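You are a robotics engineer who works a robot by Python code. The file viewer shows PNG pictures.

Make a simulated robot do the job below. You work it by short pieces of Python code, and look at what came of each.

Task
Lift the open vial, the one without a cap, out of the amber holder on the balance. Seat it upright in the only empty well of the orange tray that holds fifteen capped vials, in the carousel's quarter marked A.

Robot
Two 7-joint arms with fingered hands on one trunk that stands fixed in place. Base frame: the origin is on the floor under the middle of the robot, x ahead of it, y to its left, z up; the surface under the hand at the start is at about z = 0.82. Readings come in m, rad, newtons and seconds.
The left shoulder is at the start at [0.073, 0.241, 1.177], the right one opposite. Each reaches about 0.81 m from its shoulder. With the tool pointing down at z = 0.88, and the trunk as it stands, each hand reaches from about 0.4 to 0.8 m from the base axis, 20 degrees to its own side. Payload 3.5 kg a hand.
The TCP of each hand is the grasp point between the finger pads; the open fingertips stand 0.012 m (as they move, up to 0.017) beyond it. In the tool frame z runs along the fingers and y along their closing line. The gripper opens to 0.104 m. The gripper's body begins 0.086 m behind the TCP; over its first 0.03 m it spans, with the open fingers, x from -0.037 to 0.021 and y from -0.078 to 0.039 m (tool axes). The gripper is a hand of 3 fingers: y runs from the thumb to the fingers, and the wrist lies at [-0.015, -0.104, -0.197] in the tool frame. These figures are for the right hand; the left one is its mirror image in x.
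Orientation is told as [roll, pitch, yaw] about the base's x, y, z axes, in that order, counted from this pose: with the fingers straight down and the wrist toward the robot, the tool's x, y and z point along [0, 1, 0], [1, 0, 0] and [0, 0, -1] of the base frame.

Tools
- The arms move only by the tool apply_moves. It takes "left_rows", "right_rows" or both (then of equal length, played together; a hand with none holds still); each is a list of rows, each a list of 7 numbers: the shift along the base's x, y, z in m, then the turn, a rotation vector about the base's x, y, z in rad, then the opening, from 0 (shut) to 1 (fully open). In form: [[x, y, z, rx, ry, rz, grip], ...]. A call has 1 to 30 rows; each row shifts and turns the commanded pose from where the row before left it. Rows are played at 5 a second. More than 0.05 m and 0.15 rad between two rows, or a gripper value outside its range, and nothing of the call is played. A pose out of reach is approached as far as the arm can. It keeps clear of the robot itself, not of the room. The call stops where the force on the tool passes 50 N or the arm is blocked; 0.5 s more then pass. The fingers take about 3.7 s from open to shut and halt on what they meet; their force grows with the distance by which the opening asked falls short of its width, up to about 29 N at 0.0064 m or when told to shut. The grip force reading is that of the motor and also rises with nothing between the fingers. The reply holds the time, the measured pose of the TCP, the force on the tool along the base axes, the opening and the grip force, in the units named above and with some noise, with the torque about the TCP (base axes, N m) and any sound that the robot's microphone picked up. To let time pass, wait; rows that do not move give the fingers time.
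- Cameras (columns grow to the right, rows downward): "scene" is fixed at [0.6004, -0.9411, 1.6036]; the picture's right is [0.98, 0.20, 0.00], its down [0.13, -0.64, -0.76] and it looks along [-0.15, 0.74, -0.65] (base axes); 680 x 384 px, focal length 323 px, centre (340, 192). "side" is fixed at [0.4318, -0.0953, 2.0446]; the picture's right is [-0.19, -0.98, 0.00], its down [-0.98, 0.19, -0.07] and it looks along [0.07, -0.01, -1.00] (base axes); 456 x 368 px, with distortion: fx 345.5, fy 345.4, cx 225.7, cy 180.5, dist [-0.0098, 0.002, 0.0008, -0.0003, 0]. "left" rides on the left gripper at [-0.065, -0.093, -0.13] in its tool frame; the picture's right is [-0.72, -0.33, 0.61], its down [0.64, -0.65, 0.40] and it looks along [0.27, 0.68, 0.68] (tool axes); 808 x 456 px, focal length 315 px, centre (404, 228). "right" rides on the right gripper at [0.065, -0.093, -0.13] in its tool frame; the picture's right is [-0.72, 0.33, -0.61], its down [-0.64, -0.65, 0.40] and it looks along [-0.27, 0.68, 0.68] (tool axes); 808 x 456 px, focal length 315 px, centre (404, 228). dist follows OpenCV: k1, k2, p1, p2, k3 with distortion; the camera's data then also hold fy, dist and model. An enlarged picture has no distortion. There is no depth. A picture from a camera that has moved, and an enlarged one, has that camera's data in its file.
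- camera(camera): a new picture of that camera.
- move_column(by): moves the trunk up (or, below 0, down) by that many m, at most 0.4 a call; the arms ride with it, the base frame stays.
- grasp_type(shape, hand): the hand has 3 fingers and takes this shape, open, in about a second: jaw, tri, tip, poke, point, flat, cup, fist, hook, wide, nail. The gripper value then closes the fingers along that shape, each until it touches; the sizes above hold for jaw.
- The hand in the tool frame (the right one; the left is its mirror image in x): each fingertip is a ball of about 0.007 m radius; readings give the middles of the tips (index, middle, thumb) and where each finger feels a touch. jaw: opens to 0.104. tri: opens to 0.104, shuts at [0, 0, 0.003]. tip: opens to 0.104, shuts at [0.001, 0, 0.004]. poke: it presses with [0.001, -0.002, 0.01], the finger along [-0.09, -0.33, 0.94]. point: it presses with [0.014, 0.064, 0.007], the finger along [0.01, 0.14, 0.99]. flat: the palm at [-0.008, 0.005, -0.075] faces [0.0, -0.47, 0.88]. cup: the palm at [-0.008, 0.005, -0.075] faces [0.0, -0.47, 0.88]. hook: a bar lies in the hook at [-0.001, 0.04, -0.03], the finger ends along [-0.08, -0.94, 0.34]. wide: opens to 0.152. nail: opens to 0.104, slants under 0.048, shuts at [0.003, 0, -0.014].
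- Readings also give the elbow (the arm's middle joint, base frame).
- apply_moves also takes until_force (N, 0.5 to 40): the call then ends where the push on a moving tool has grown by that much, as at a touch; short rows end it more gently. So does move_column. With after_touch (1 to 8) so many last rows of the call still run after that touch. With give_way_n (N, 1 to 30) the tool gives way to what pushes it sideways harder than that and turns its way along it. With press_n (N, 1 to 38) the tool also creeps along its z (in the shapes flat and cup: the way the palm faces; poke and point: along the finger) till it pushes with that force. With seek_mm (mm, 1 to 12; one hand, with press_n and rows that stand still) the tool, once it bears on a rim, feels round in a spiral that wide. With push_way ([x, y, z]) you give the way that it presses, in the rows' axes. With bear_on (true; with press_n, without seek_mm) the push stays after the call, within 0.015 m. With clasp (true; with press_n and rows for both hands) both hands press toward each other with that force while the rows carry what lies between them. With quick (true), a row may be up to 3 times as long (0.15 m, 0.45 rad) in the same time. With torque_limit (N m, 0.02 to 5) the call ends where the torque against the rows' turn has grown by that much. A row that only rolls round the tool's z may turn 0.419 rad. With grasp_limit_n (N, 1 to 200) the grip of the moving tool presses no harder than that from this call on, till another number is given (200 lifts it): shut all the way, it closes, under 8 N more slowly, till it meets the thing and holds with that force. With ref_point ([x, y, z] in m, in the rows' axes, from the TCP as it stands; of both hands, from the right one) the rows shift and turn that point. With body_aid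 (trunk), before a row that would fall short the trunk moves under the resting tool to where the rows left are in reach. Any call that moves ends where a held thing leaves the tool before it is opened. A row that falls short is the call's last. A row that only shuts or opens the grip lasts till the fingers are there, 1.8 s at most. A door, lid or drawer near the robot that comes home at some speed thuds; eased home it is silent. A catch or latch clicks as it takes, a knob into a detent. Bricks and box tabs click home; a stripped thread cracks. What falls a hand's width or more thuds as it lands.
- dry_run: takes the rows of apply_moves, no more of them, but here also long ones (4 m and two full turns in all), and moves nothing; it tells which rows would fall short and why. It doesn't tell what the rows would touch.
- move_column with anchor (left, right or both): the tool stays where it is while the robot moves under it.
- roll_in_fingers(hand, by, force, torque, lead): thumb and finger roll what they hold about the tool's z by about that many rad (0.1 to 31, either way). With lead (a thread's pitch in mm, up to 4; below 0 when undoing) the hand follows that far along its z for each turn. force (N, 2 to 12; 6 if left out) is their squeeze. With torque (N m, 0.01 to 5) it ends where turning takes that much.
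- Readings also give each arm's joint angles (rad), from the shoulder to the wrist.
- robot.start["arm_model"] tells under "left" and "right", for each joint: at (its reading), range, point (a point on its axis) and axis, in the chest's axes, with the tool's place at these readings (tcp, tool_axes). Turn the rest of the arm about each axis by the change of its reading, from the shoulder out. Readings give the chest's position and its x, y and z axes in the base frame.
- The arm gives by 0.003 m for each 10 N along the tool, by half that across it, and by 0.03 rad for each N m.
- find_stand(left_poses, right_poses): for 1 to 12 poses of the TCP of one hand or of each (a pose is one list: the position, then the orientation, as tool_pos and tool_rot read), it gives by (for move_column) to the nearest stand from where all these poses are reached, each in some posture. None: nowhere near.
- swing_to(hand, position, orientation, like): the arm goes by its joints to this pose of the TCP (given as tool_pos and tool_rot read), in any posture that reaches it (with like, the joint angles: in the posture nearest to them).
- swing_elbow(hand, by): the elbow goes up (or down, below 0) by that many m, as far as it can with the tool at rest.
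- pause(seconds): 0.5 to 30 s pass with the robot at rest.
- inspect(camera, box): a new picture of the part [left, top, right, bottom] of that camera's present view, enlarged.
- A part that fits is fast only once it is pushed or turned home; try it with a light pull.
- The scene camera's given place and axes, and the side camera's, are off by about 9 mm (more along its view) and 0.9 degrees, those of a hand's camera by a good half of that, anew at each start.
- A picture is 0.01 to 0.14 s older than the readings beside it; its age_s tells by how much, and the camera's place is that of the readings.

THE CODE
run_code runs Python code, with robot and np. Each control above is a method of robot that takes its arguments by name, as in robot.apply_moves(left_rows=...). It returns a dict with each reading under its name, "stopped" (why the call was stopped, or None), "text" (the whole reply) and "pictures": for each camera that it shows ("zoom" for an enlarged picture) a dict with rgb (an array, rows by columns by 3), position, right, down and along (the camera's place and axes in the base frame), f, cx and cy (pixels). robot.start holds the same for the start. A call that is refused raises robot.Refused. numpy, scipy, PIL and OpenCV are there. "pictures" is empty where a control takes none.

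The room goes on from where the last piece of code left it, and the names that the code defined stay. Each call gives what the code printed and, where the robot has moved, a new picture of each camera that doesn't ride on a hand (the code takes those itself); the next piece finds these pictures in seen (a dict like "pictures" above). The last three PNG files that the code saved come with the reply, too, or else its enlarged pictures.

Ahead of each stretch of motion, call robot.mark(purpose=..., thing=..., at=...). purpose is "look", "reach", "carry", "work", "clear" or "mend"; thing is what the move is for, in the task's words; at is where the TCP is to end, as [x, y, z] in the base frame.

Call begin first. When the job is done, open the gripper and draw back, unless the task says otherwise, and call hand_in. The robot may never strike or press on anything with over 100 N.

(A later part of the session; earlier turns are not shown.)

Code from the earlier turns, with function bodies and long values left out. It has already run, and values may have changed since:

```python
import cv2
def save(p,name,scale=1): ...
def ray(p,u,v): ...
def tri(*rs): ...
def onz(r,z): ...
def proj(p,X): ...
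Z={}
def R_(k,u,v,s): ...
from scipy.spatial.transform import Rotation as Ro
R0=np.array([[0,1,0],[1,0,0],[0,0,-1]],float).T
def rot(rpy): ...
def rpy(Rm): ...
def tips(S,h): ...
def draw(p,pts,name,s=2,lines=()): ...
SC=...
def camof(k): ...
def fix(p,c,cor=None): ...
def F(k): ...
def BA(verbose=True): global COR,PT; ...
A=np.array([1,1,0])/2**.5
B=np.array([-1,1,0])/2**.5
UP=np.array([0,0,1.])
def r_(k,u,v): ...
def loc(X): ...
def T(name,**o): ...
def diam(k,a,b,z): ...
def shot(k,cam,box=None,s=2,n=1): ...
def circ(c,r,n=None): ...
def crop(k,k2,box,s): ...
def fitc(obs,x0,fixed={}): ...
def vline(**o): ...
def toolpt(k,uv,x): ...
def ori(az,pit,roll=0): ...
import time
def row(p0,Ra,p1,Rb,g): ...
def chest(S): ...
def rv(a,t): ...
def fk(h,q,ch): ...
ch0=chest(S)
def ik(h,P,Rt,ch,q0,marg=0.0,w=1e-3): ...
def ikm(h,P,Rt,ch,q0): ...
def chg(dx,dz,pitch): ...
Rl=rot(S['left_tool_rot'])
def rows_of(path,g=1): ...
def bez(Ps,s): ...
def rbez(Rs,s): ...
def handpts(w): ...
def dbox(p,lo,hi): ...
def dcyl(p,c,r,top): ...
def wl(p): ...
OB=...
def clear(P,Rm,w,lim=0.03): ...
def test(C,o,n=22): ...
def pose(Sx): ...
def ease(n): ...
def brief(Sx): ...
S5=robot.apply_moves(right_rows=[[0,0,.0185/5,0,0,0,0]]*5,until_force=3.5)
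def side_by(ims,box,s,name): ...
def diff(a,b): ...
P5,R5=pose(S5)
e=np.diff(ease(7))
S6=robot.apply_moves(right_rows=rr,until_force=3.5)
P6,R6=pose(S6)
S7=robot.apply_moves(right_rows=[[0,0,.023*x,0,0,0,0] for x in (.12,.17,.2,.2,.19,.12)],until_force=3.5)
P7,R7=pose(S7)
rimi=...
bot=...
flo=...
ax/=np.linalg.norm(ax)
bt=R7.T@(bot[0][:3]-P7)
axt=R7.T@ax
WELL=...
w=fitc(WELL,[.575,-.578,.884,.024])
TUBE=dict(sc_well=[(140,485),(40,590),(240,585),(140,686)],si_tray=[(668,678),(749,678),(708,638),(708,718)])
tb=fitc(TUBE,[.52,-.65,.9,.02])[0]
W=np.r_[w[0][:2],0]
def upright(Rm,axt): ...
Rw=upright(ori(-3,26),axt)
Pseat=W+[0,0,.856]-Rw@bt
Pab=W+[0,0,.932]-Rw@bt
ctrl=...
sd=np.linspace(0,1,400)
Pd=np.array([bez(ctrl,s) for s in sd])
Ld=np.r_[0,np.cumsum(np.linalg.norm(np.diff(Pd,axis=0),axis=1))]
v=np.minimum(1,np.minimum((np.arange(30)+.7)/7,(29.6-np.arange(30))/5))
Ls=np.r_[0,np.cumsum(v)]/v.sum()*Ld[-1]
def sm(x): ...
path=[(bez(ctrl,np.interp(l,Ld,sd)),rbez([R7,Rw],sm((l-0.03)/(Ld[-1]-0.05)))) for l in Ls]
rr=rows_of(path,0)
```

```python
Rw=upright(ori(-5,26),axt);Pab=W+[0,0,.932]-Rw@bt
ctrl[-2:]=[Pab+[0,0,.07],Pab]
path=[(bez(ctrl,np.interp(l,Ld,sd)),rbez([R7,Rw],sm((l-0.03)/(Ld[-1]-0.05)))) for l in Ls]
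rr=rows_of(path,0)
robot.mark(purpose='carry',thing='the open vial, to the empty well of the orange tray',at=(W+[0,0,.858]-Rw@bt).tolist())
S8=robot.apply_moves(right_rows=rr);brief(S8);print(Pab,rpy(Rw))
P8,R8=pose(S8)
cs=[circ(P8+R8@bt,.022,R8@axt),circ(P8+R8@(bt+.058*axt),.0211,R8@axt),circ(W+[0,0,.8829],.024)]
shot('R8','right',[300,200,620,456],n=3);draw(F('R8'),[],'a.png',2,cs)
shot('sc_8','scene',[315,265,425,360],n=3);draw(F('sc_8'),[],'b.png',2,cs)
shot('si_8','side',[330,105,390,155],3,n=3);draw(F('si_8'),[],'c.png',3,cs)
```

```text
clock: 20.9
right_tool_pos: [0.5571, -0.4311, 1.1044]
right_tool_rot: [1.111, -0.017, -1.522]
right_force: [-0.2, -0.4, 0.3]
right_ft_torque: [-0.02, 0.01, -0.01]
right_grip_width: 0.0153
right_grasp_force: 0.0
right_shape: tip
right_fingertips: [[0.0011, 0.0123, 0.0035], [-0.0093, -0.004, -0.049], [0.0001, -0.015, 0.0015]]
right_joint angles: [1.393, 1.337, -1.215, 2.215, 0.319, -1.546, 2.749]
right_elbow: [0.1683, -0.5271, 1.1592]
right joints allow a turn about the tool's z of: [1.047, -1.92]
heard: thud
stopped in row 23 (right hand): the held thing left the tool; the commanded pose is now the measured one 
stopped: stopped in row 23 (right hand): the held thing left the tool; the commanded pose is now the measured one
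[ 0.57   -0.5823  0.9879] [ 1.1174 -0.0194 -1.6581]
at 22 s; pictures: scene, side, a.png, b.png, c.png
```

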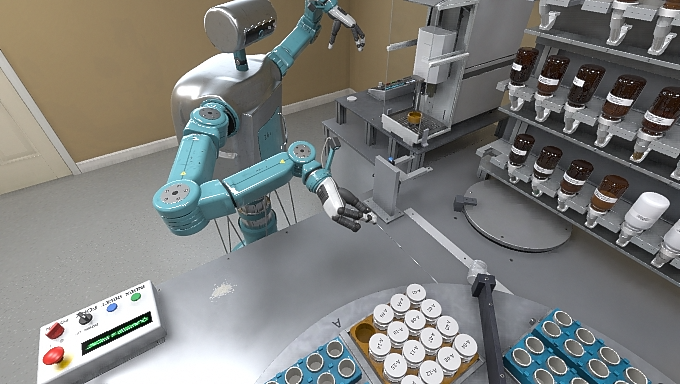

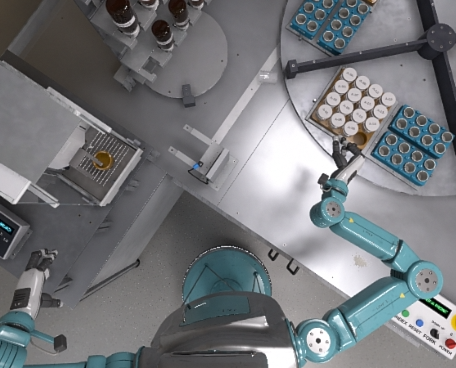

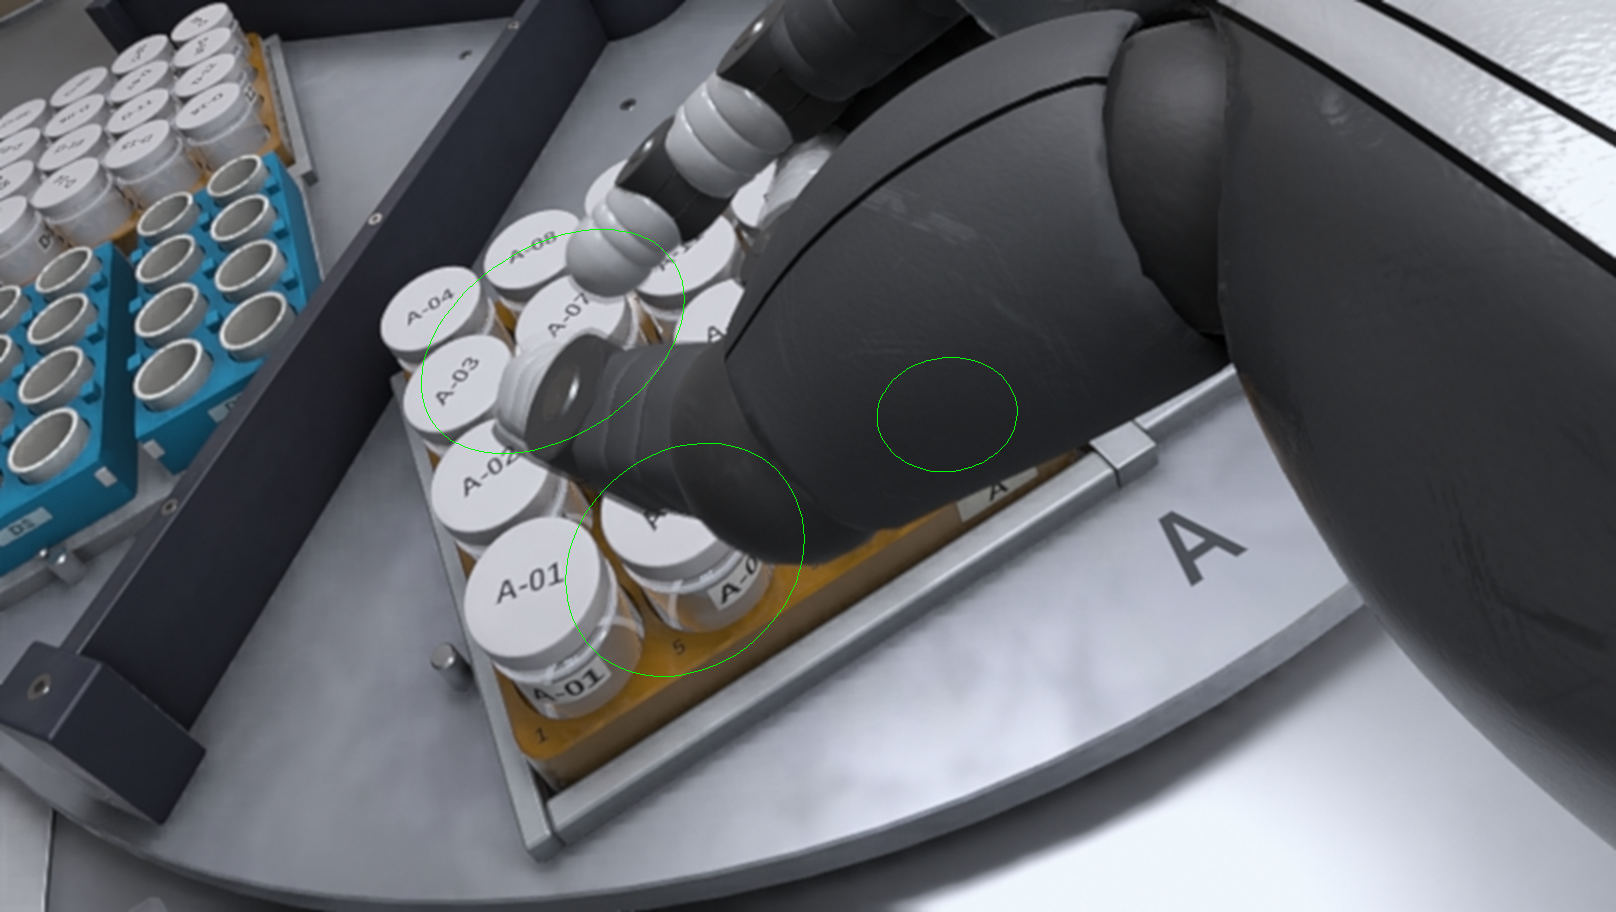

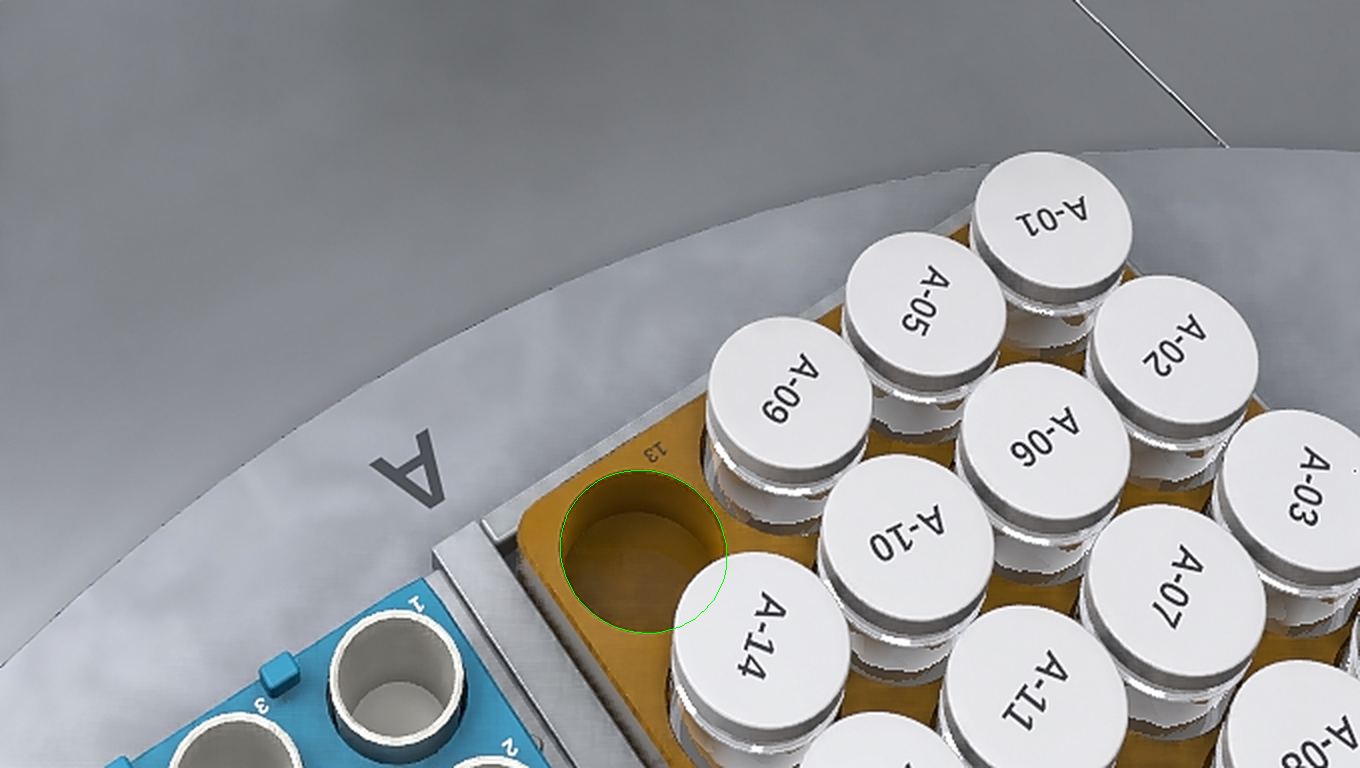

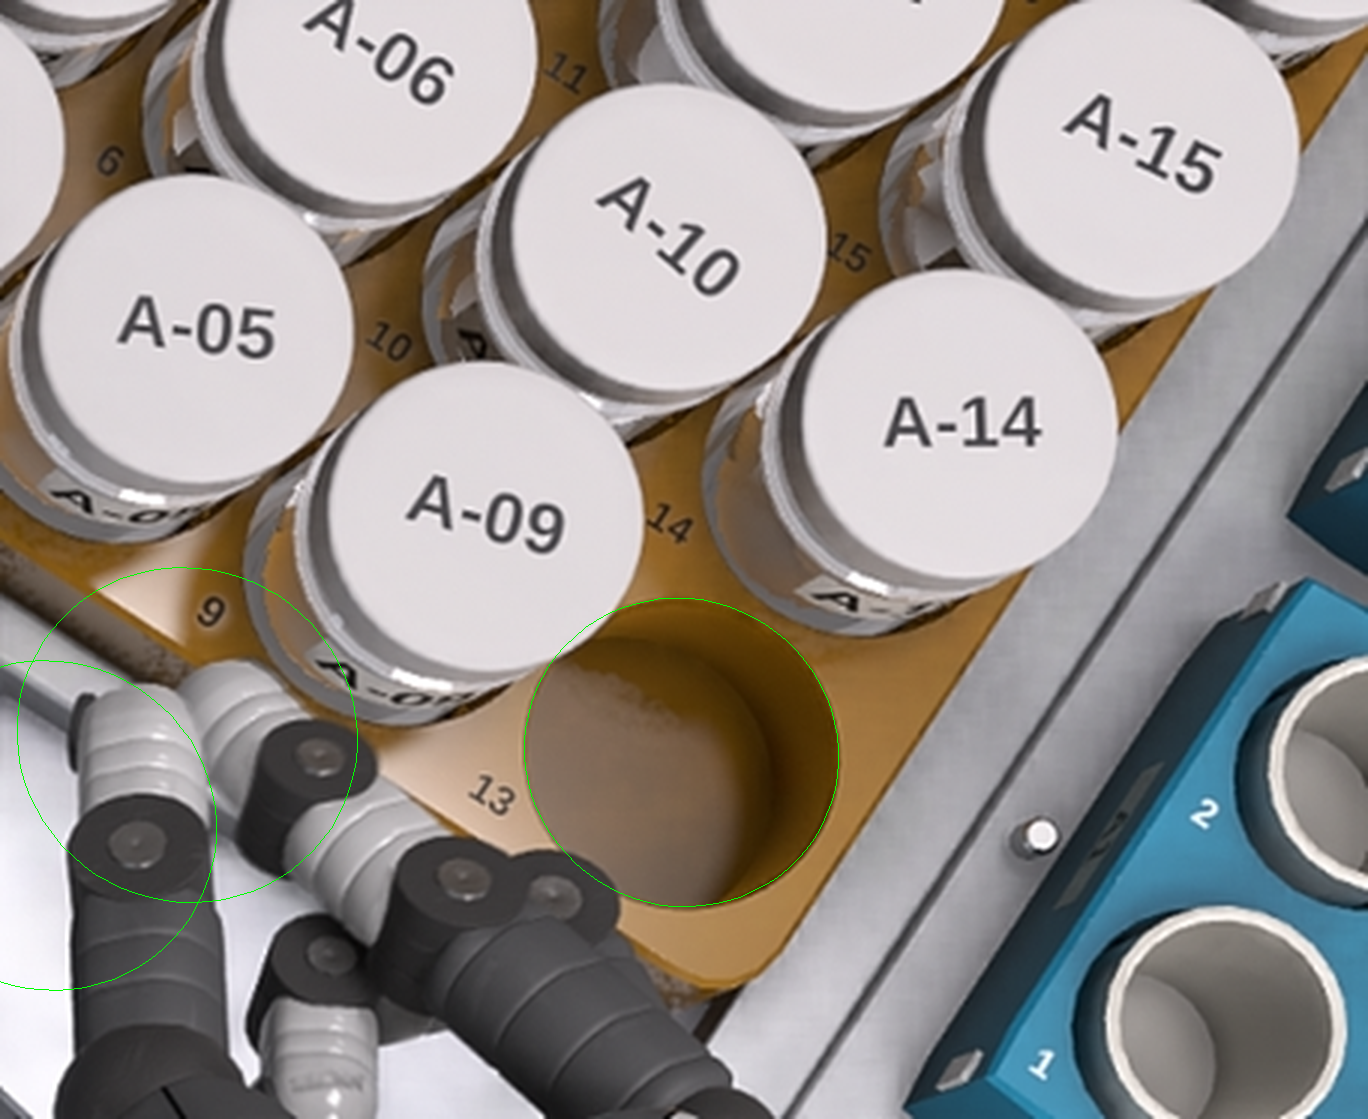

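```python
shot('si_9','side',[225,35,315,110],3);save(Z['si_9'],'a.png',3)
shot('sc_9','scene',[425,232,545,302]);save(Z['sc_9'],'b.png',2)
r=robot.camera(camera='right');Z['R9']=r['pictures']['right'];SC['R9']=2;save(Z['R9'],'c.png',2);print(r['text'][:300])
```

```text
taken
at 22 s; pictures: a.png, b.png, c.png
```

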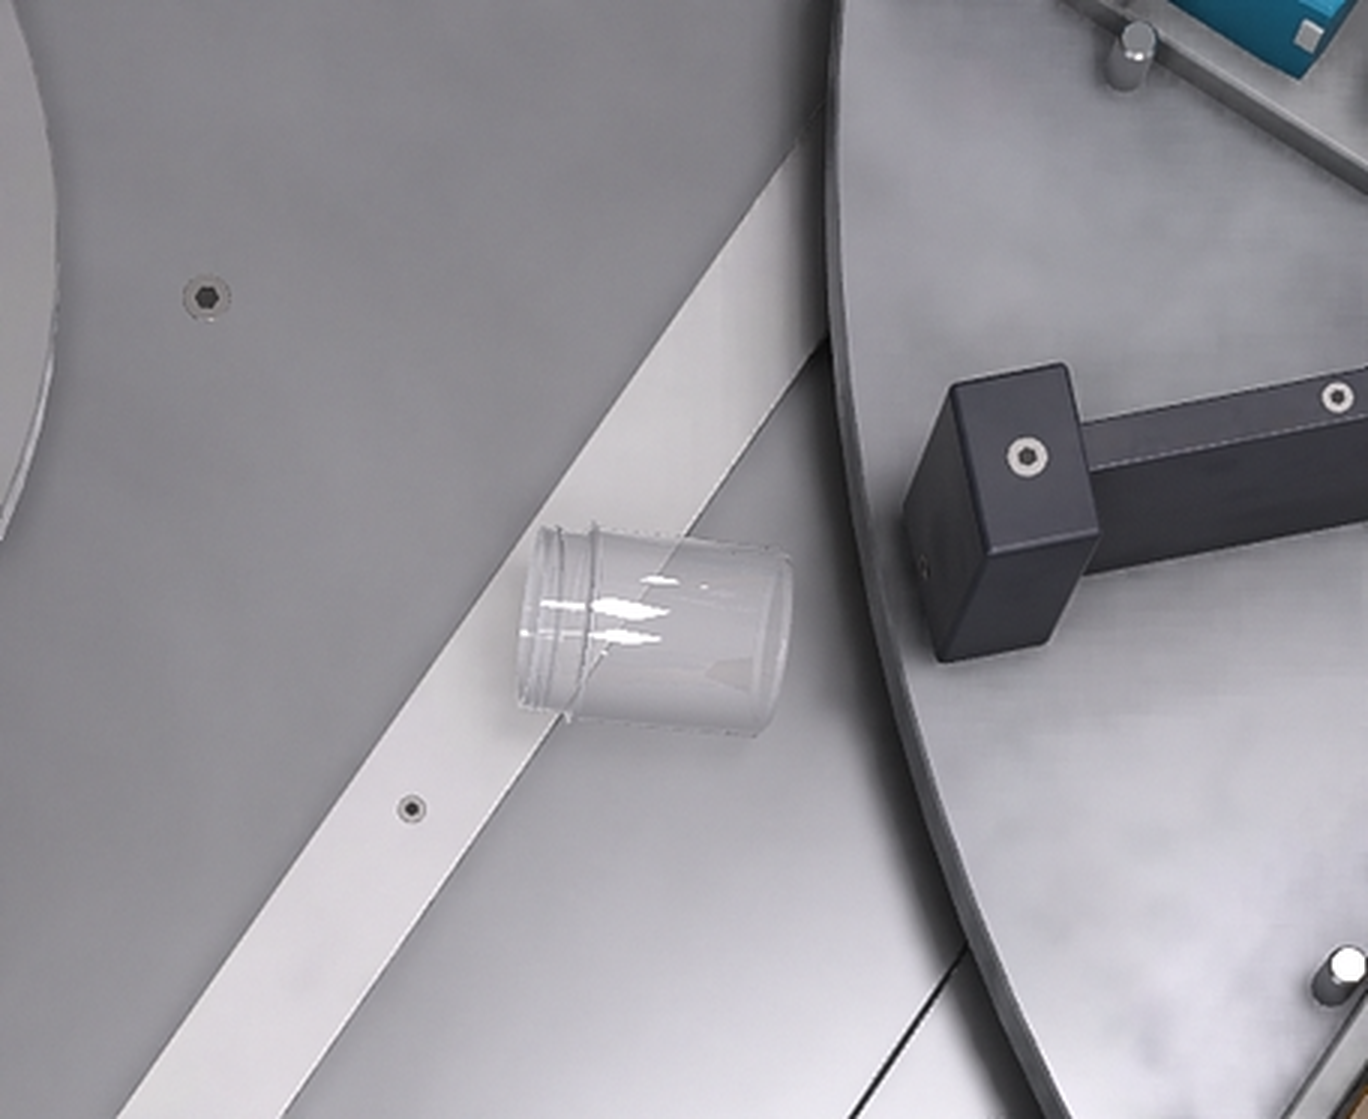

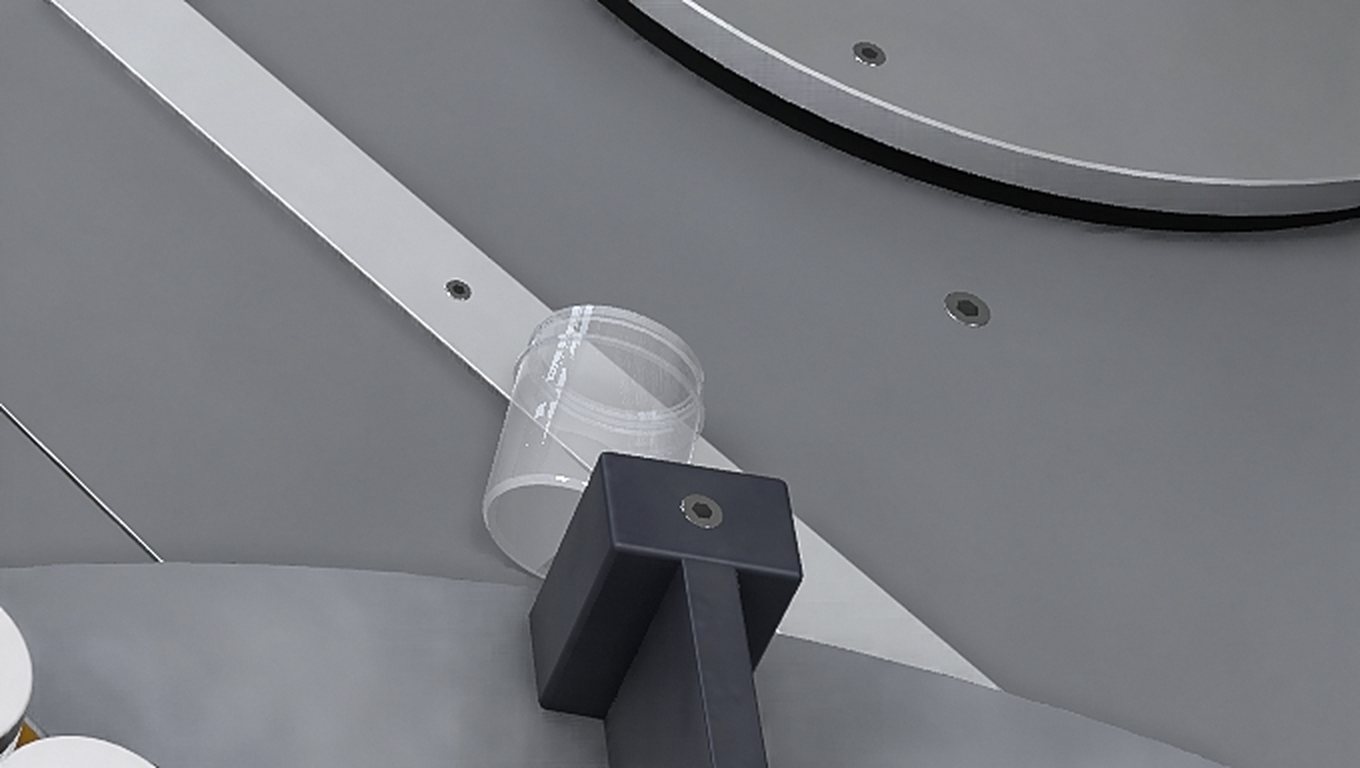

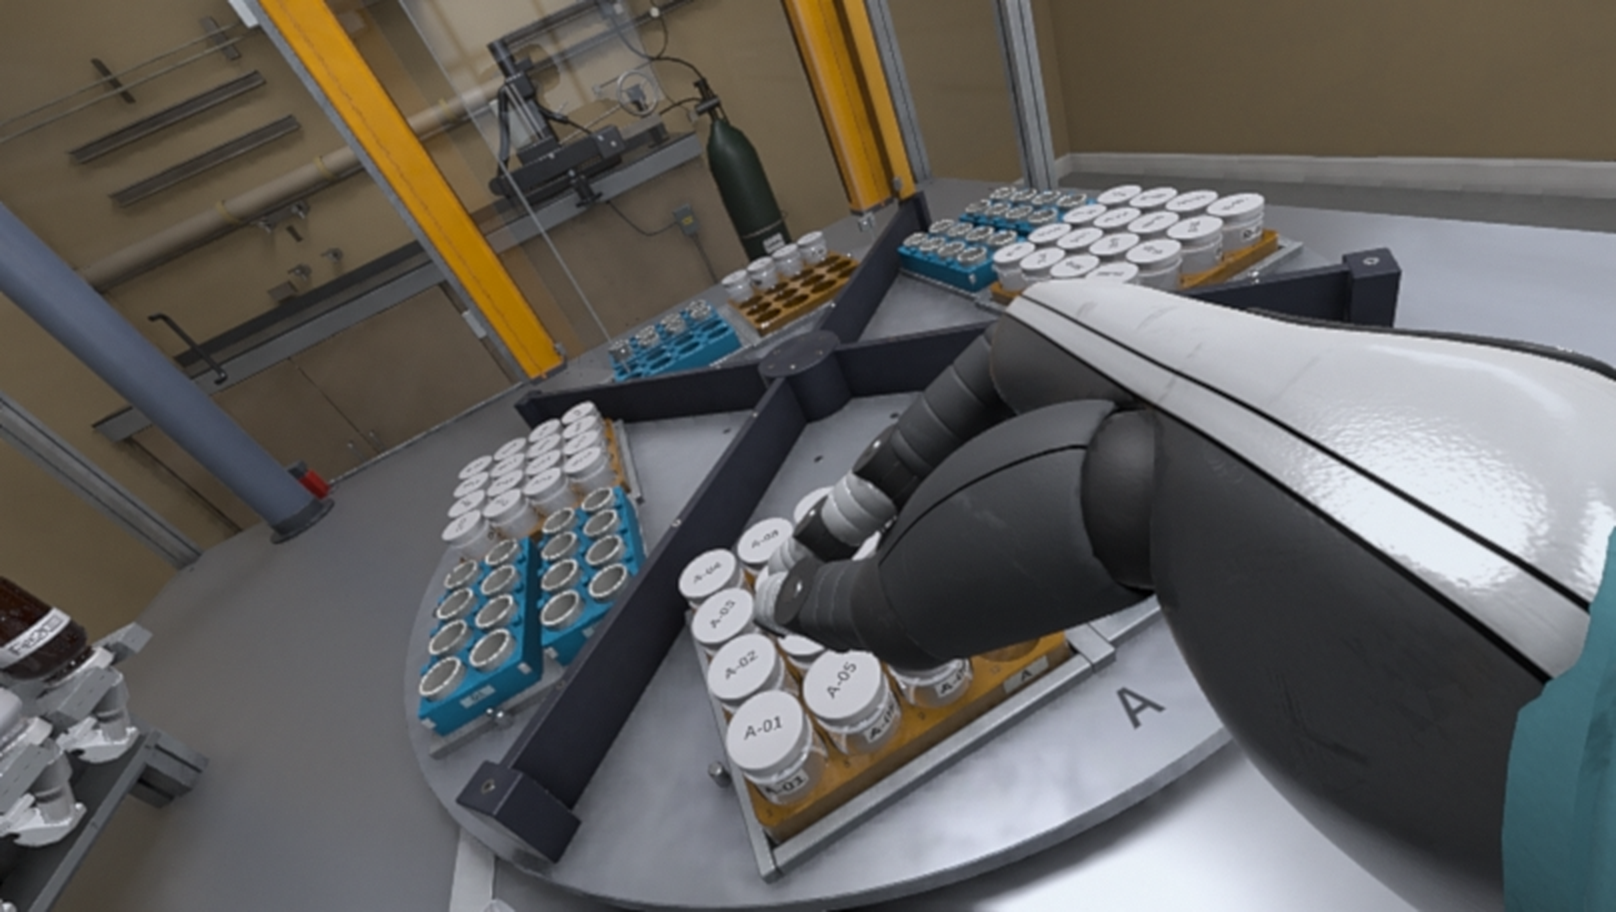

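```python
def warp(k,kref):
    p,q=Z[k],Z[kref];s=q['f']/p['f']
    M=np.array([[s,0,q['cx']-s*p['cx']+(s-1)*.5],[0,s,q['cy']-s*p['cy']+(s-1)*.5]]);return cv2.warpAffine(p['rgb'],M,(q['rgb'].shape[1],q['rgb'].shape[0]),flags=cv2.INTER_CUBIC)
r7=warp('R7','R6')
side_by([diff(Z['R5']['rgb'],Z['R6']['rgb']),diff(Z['R6']['rgb'],r7)],(280,130,490,330),4,'a.png')
side_by([Z['R6']['rgb'],r7],(280,130,490,330),4,'b.png')
shot('si_10','side',[250,62,286,92],3,n=4);save(Z['si_10'],'c.png',3)
m=T('mouth',si_9=(530,617),sc_9=(617,365));b=T('bottom',si_9=(775,640),sc_9=(575,535))
print(m-b,np.degrees(np.arctan2(*(m-b)[1::-1])))
for n,a,c in [('c1',(953,385),(787,480)),('c2',(988,553),(604,453)),('c3',(1097,535),(615,546)),('c4',(1065,365),(802,575))]: T(n,si_9=a,sc_9=c)
T('foot',si_9=(1050,643),sc_9=(540,707))
```

```text
mouth [ 0.8693 -0.295   0.8445] loc [-0.2447 -0.5434  0.8445] [0.0004 0.0004]
bottom [ 0.8526 -0.3521  0.844 ] loc [-0.2969 -0.572   0.844 ] [0.0001 0.0001]
[0.0167 0.0571 0.0005] 73.69246035879392
c1 [ 0.876  -0.3872  0.9229] loc [-0.3052 -0.6134  0.9229] [0.0004 0.0004]
c2 [ 0.836  -0.3871  0.9221] loc [-0.3334 -0.585   0.9221] [0. 0.]
c3 [ 0.8358 -0.4124  0.9212] loc [-0.3515 -0.6028  0.9212] [0.0002 0.0002]
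c4 [ 0.8756 -0.4132  0.9227] loc [-0.3238 -0.6315  0.9227] [0.0003 0.0003]
foot [ 0.8349 -0.4138  0.8566] loc [-0.3531 -0.6031  0.8566] [0.0002 0.0002]
at 22 s; pictures: a.png, b.png, c.png
```

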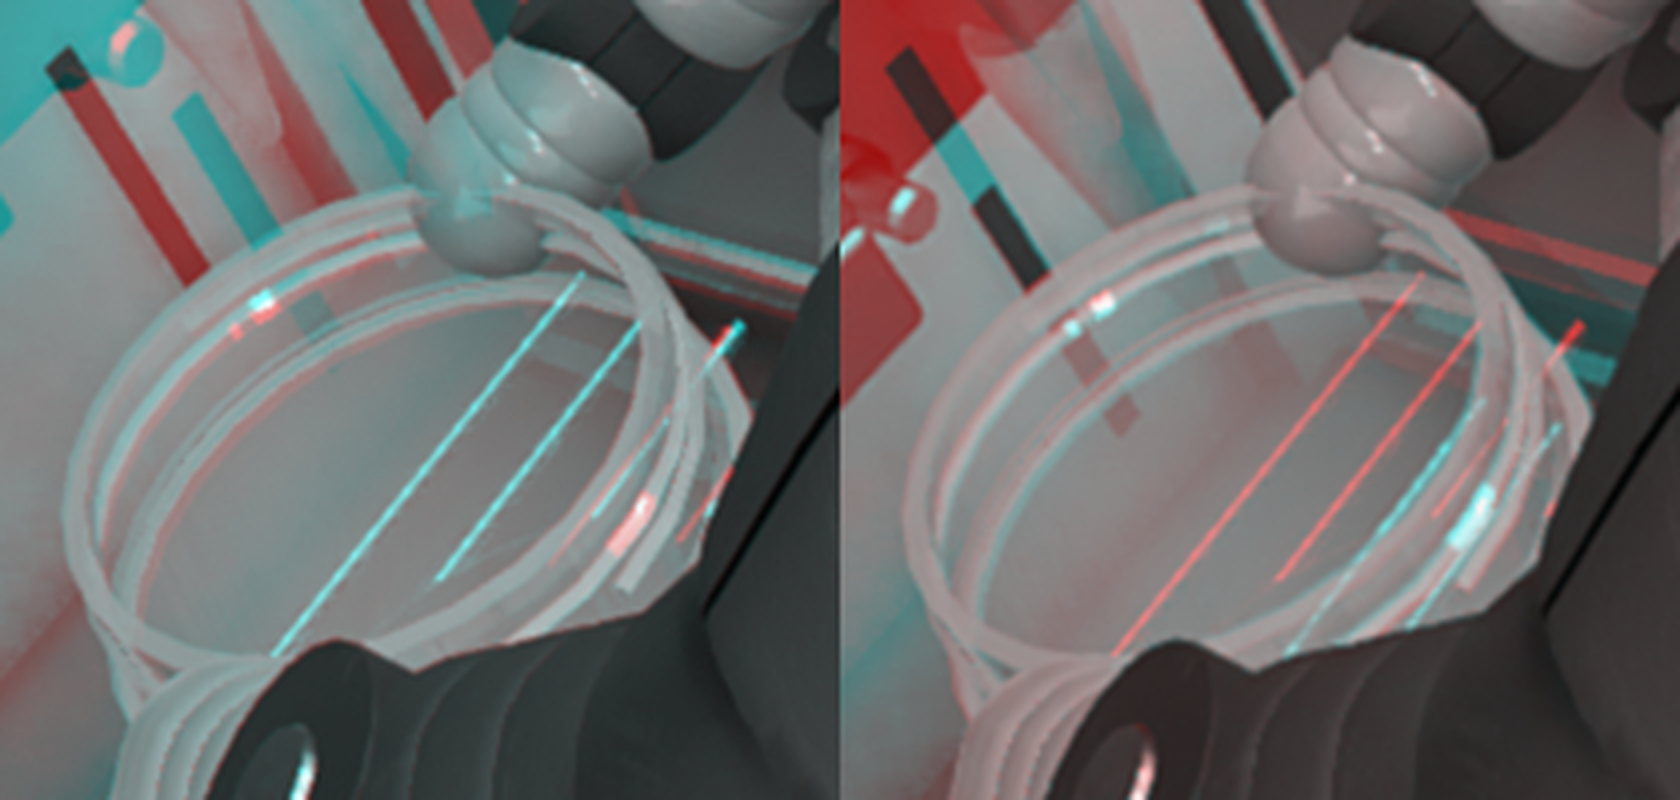

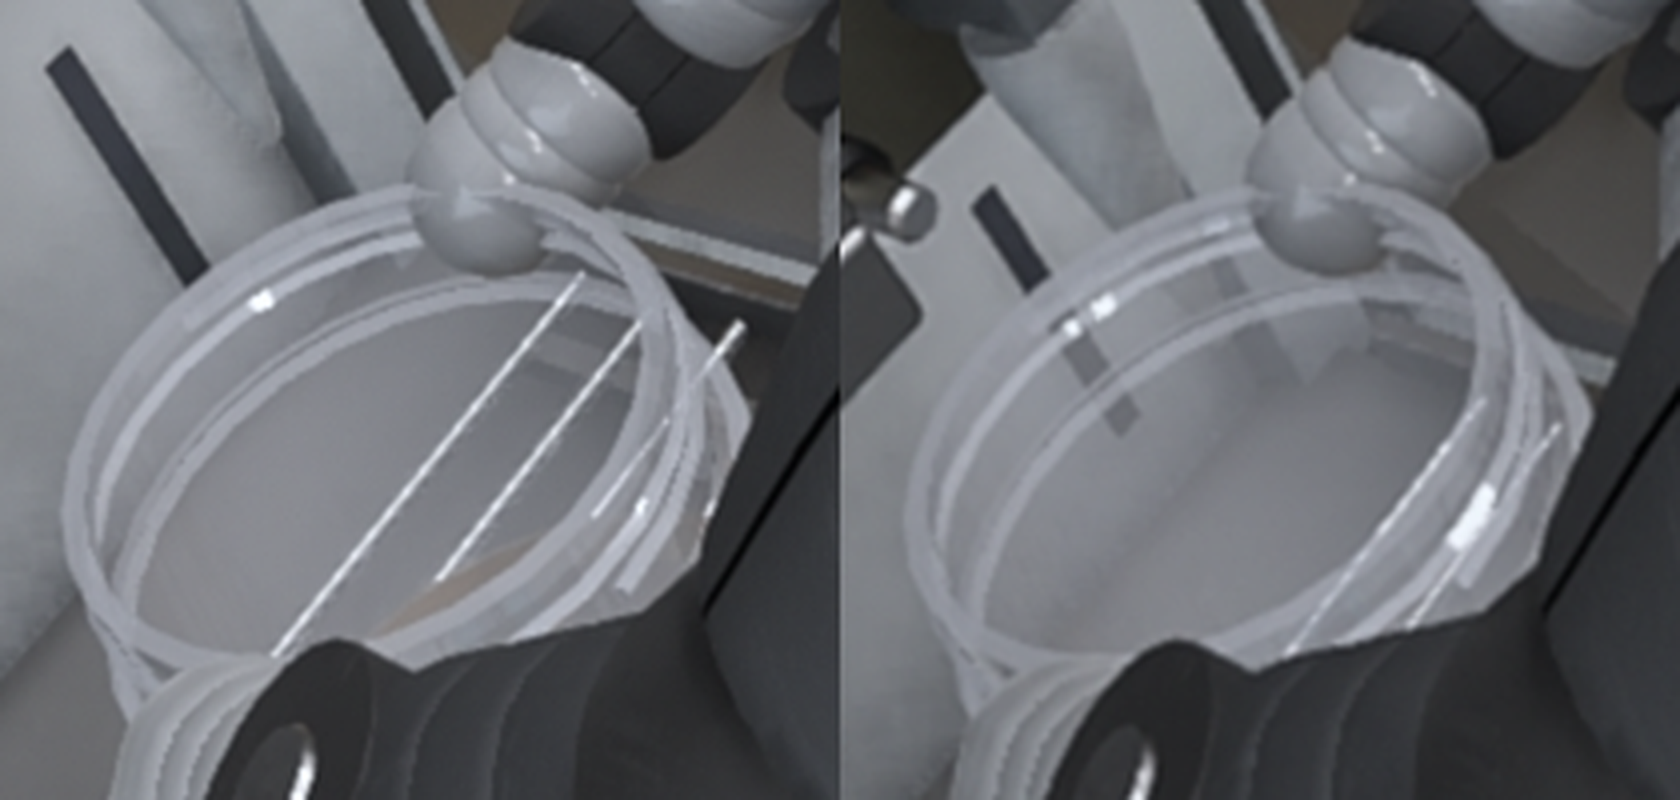

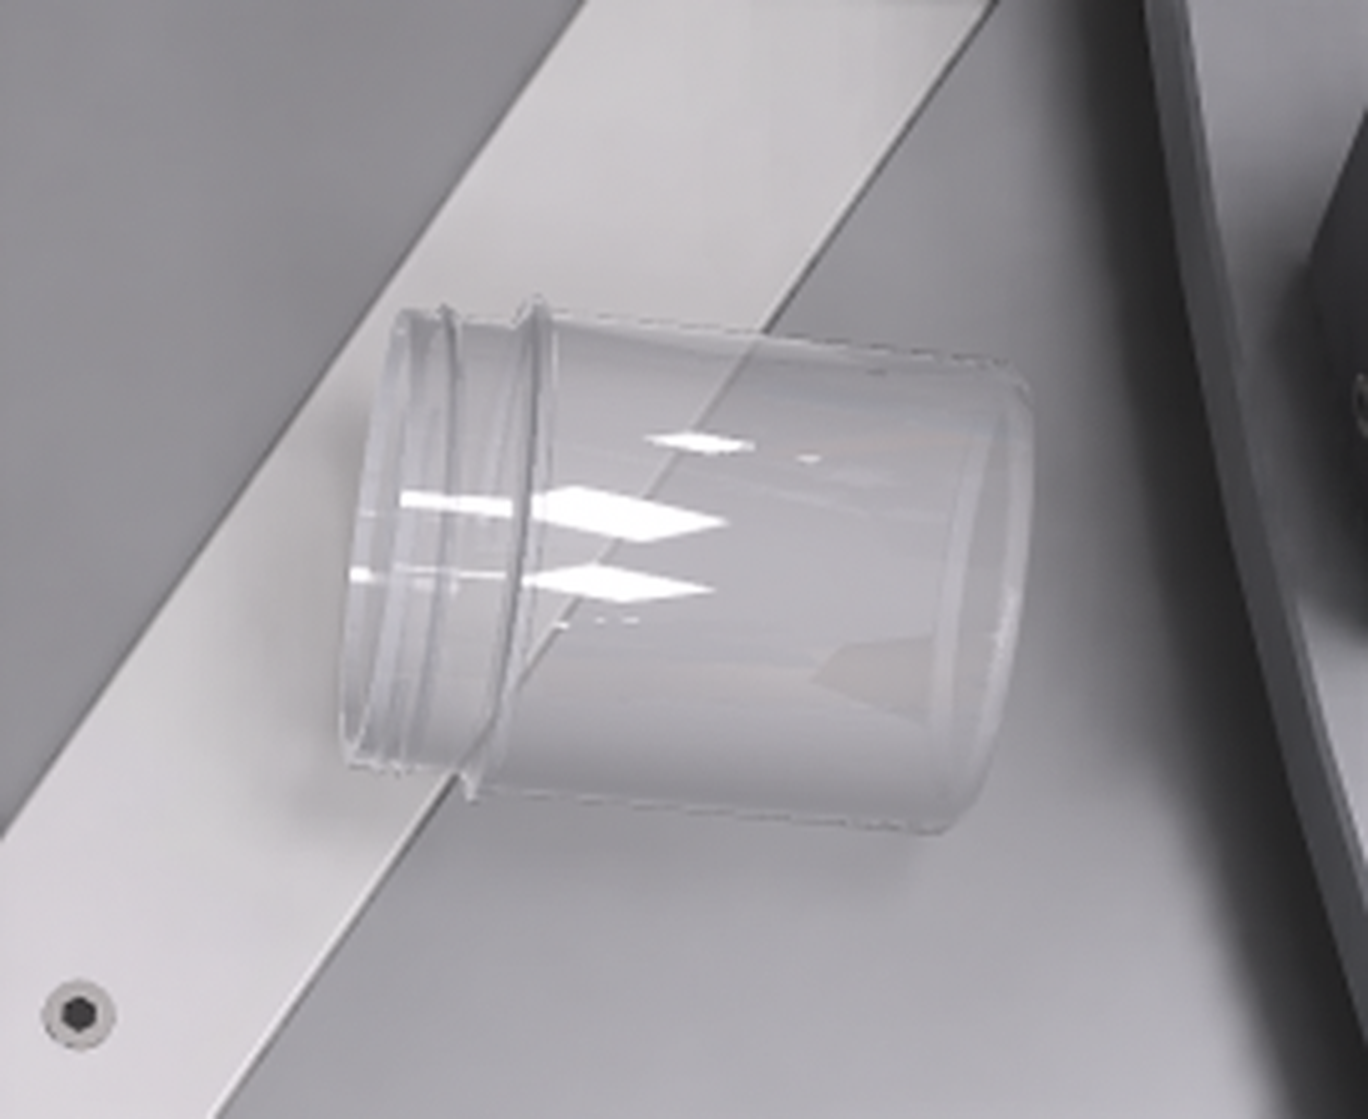

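```python
U=(m-b)*[1,1,0];U/=np.linalg.norm(U);Y0=np.array([U[1],-U[0],0]);VB=b.copy();VC=(m+b)/2
def gori(phi,rho):
    Rm=np.array([U,Y0,-UP]).T
    Rm=Rm@Ro.from_rotvec([0,-np.radians(phi),0]).as_matrix()
    return Ro.from_rotvec(-U*np.radians(rho)).as_matrix()@Rm
wr=np.array([-.015,-.104,-.197])
print(gori(45,15).T@U,gori(45,15)[:,2])
for phi in (0,15,30,45,55,65):
    out=[]
    for rho in (0,10,20,30):
        Rm=gori(phi,rho);P=VB+.035*U
        out.append((robot.find_stand(right_poses=[[*P,*rpy(Rm)]]).get('by'),np.round(P+Rm@wr,3).tolist()))
    print(phi,out)
P8,R8=pose(S8)
print(robot.dry_run(right_rows=[row(P8,R8,VB+.035*U,gori(45,15),.7)])['text'])
```

```text
[ 0.7071 -0.     -0.7071] [-0.0229 -0.73   -0.683 ]
0 [(None, [0.758, -0.304, 1.041]), (None, [0.727, -0.295, 1.02]), (-0.2, [0.7, -0.287, 0.994]), (-0.2, [0.677, -0.28, 0.963])]
15 [(None, [0.773, -0.254, 1.038]), (None, [0.742, -0.245, 1.017]), (None, [0.715, -0.237, 0.991]), (-0.2, [0.693, -0.231, 0.96])]
30 [(None, [0.787, -0.207, 1.022]), (None, [0.758, -0.199, 1.001]), (None, [0.734, -0.192, 0.976]), (None, [0.715, -0.186, 0.946])]
45 [(None, [0.799, -0.166, 0.994]), (None, [0.775, -0.159, 0.974]), (None, [0.756, -0.153, 0.949]), (None, [0.74, -0.149, 0.922])]
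55 [(None, [0.806, -0.143, 0.969]), (None, [0.786, -0.137, 0.949]), (None, [0.77, -0.132, 0.926]), (None, [0.759, -0.129, 0.9])]
65 [(None, [0.811, -0.124, 0.941]), (None, [0.796, -0.12, 0.921]), (None, [0.785, -0.116, 0.899]), (None, [0.778, -0.114, 0.876])]
right hand would fall short: row 1 (row 1: the arm is stretched; short by 0.129 m and 0.628 rad; no clear posture reaches the last pose from here; with body_aid the robot looks for a place from which the rows are in reach)
right fingertips at the last pose, as now bent (base frame): [[0.868, -0.322, 0.842], [0.857, -0.287, 0.884], [0.857, -0.32, 0.841]]
at 22 s; pictures: scene, side
```

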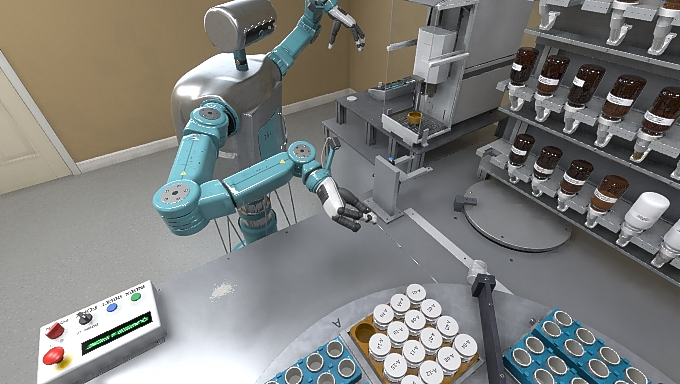

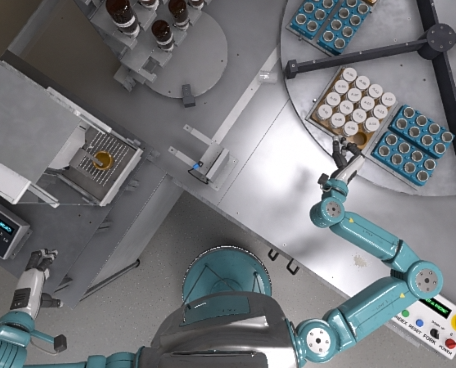

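```python
def handdir(el):
    # tool pose whose flange axis points along elevation el in the x-z plane
    a=np.array([0,.602,.798]);Rm=R0.copy();d=Rm@a;cur=np.arctan2(d[2],d[0])
    return Ro.from_rotvec([0,cur-el+0.5,0]).as_matrix()@Rm
t=time.time();data=[]
for z in (0.7,0.8,0.9,1.0,1.1,1.2,1.3):
    Rm=handdir(np.arcsin(np.clip((z-1.05)/.57,-1,1)))
    f=lambda x:robot.find_stand(right_poses=[[*(np.array([x,-.28,z])-Rm@wr),*rpy(Rm)]]).get('by')
    xs=np.arange(0.44,0.80,0.02);vs=[f(x) for x in xs];out=[]
    for i in range(len(xs)-1):
        if vs[i]!=vs[i+1]:
            a,c=xs[i],xs[i+1]
            for _ in range(3):
                mid=(a+c)/2
                if f(mid)==vs[i]: a=mid
                else: c=mid
            out.append((vs[i],round(float(a+c)/2,3)))
    print(z,out,round(time.time()-t))
```

```text
0.7 [(-0.2, 0.631)] 2
0.8 [(-0.1, 0.489), (-0.2, 0.676)] 5
0.9 [(0.0, 0.451), (-0.1, 0.544), (-0.2, 0.699)] 8
1.0 [(0.0, 0.506), (-0.1, 0.571), (-0.2, 0.704)] 12
1.1 [(0.0, 0.536), (-0.1, 0.579), (-0.2, 0.691)] 15
1.2 [(0.0, 0.541), (-0.1, 0.599), (-0.2, 0.656)] 18
1.3 [(0.0, 0.611)] 21
at 22 s; pictures: scene, side
```

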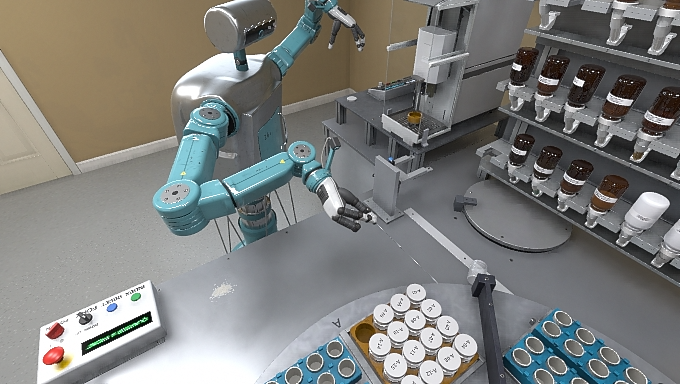

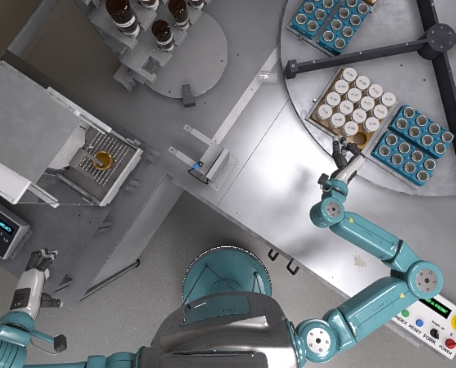

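```python
for q4 in (0.035,0.15,0.25,0.35,0.5,0.7):
    pts=fk('right',[1.4,0,-1.5,q4,0,-1,2],ch0)[2];print(q4,np.linalg.norm(pts[5]-pts[1]))
def chby(d): return chg(0.345*d,-d,0.149+0.97*d)
OB['block']=lambda p:dbox(p,(.835,-.414,.8),(.877,-.386,.9235))
OB['table']=lambda p:p[2]-.8215
OB['disc']=lambda p:dcyl(p,(.856,-.83),.452,.857)
q8=np.array(S8['right_joint angles'])
for phi,rho in [(15,22),(20,22),(20,25),(25,25)]:
    Rm=gori(phi,rho);P=VB+.040*U+[0,0,-.0025]-.0037*Rm[:,2]
    print(phi,rho,P,P+Rm@wr,clear(P,Rm,.044,.04))
    for d in (.2,.24,.27):
        q,e=ikm('right',P,Rm,chby(d),np.array([1.9,.3,-1.5,.6,.8,-1,1.2]));pts=fk('right',q,chby(d))[2];print('  ',d,np.round(q,2),round(e,4),pts[3],np.linalg.norm(P+Rm@wr-pts[1]))
ql=np.array(S8['left_joint angles']);Pl=np.array(S8['left_tool_pos'])
for d in (.1,.2,.27):
    q,e=ik('left',Pl-[0,0,d],Rl,chby(d),ql);print(d,np.round(q,2),e,fk('left',q,chby(d))[2][3],'rigid',fk('left',ql,chby(d))[0])
```

```text
0.035 0.5809692392028032
0.15 0.5827314941291656
0.25 0.5827008723868715
0.35 0.581216211073805
0.5 0.5762720261416493
0.7 0.5646558278976724
15 22 [ 0.8629 -0.3124  0.8448] [ 0.7107 -0.2299  0.9859] {'table': (0.0023, 'thb0')}
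   0.2 [ 1.93  0.29 -1.57  0.64  0.65 -0.99  0.89] 0.0 [ 0.439  -0.2989  0.9803] 0.5691212431606144
   0.24 [ 2.04  0.36 -1.56  0.79  0.67 -1.1   0.88] 0.0 [ 0.4465 -0.3199  0.9599] 0.5579551016965028
   0.27 [ 2.12  0.39 -1.53  0.86  0.68 -1.17  0.85] 0.0 [ 0.4523 -0.3295  0.9428] 0.5516437634567644
20 22 [ 0.863  -0.3121  0.8447] [ 0.717  -0.2139  0.9822] {'table': (0.0022, 'thb0')}
   0.2 [ 1.93  0.2  -1.59  0.52  0.62 -1.01  0.85] 0.0 [ 0.443  -0.2733  0.9794] 0.5758065157705915
   0.24 [ 2.04  0.29 -1.58  0.71  0.63 -1.13  0.85] 0.0 [ 0.4512 -0.3002  0.9598] 0.5643543206196895
   0.27 [ 2.12  0.33 -1.57  0.79  0.66 -1.2   0.83] 0.0 [ 0.4569 -0.3117  0.9447] 0.557798208328713
20 25 [ 0.8628 -0.3121  0.8447] [ 0.7101 -0.2119  0.9731] {'table': (0.0008, 'thb0')}
   0.2 [ 1.92  0.26 -1.6   0.64  0.53 -1.03  0.95] 0.0 [ 0.4408 -0.2896  0.9752] 0.5690106257969239
   0.24 [ 2.03  0.33 -1.59  0.8   0.57 -1.14  0.93] 0.0 [ 0.4488 -0.312   0.9562] 0.556924360328666
   0.27 [ 2.12  0.37 -1.58  0.88  0.6  -1.2   0.91] 0.0 [ 0.4545 -0.3225  0.9414] 0.5499040028148878
25 25 [ 0.8629 -0.3118  0.8445] [ 0.7171 -0.1965  0.9681] {'table': (0.0008, 'thb0')}
   0.2 [ 1.91  0.16 -1.58  0.5   0.48 -1.04  0.9 ] 0.0 [ 0.4441 -0.2607  0.9716] 0.5769004459548381
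   0.24 [ 2.03  0.26 -1.6   0.71  0.53 -1.17  0.9 ] 0.0 [ 0.4534 -0.2908  0.9542] 0.5644585784106595
   0.27 [ 2.12  0.3  -1.62  0.8   0.57 -1.23  0.88] 0.0 [ 0.4593 -0.3034  0.9415] 0.5571348722045605
0.1 [ 2.56  1.36 -1.18  2.21 -1.25  1.95 -2.23] 1.029414657230864e-06 [0.1662 0.53   1.1449] rigid [0.3858 0.3301 1.1134]
0.2 [ 2.71  1.39 -1.12  2.25 -1.14  2.01 -2.18] 3.5856461303759508e-06 [0.1887 0.5327 1.0402] rigid [0.422  0.3301 0.9845]
0.27 [ 2.97  1.43 -1.24  2.28 -1.06  2.01 -2.16] 0.0038941521775115776 [0.1967 0.5353 0.9667] rigid [0.4458 0.3301 0.8942]
at 22 s; pictures: none, as the robot has not moved
```

```python
Rp=gori(22,21);Pp=VB+.040*U+[0,0,-.0025]-.0037*Rp[:,2]
Ph=np.array([0.755,-0.335,0.985])
path=[(bez([P8,[0.66,-0.39,1.08],Ph],s),rbez([R8,Rp],s)) for s in ease(18)]
for p,Rm in path:
    c=clear(p,Rm,.065,.06)
    if c: print(p,c)
rr=rows_of(path,.58);print(np.linalg.norm(np.array(rr)[:,3:6],axis=1).max())
d=robot.dry_run(right_rows=rr);print(d['text'])
if 'would fall short' not in d['text'] and np.linalg.norm(np.array(rr)[:,3:6],axis=1).max()<.15:
    robot.mark(purpose='mend',thing='the open vial, fallen on the table',at=Pp.tolist())
    S9=robot.apply_moves(right_rows=rr);brief(S9)
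    cs=[circ(VB,.022,U+[0,0,1e-3]),circ(VB+.06*U,.0211,U+[0,0,1e-3])]
    shot('R10','right',n=2);draw(F('R10'),[PT[k] for k in ('s2','te','arm','d2')],'a.png',2,cs)
```

```text
[ 0.7485 -0.3388  0.9914] {'post': (0.0583, 'cam0')}
[ 0.7533 -0.336   0.9867] {'post': (0.0566, 'cam0')}
[ 0.755 -0.335  0.985] {'post': (0.0562, 'cam0')}
0.14030578618655423
every row is in reach
right fingertips at the last pose, as now bent (base frame): [[0.761, -0.337, 0.983], [0.738, -0.32, 1.031], [0.75, -0.335, 0.981]]
clock: 25.9
right_tool_pos: [0.7558, -0.3361, 0.9862]
right_tool_rot: [-0.383, -0.368, -0.284]
right_force: [-1.2, -0.3, -0.4]
right_ft_torque: [0.01, -0.01, 0.01]
right_grip_width: 0.0621
right_grasp_force: 0.1
right_shape: tip
right_fingertips: [[-0.0004, 0.037, 0.0039], [-0.009, -0.0041, -0.048], [-0.0007, -0.0379, 0.0032]]
right_joint angles: [1.634, 0.431, -1.607, 0.935, 0.478, -1.141, 1.045]
right_elbow: [0.3601, -0.3415, 1.1542]
right joints allow a turn about the tool's z of: [0.524, -1.047] 
stopped: None
at 26 s; pictures: scene, side, a.png
```

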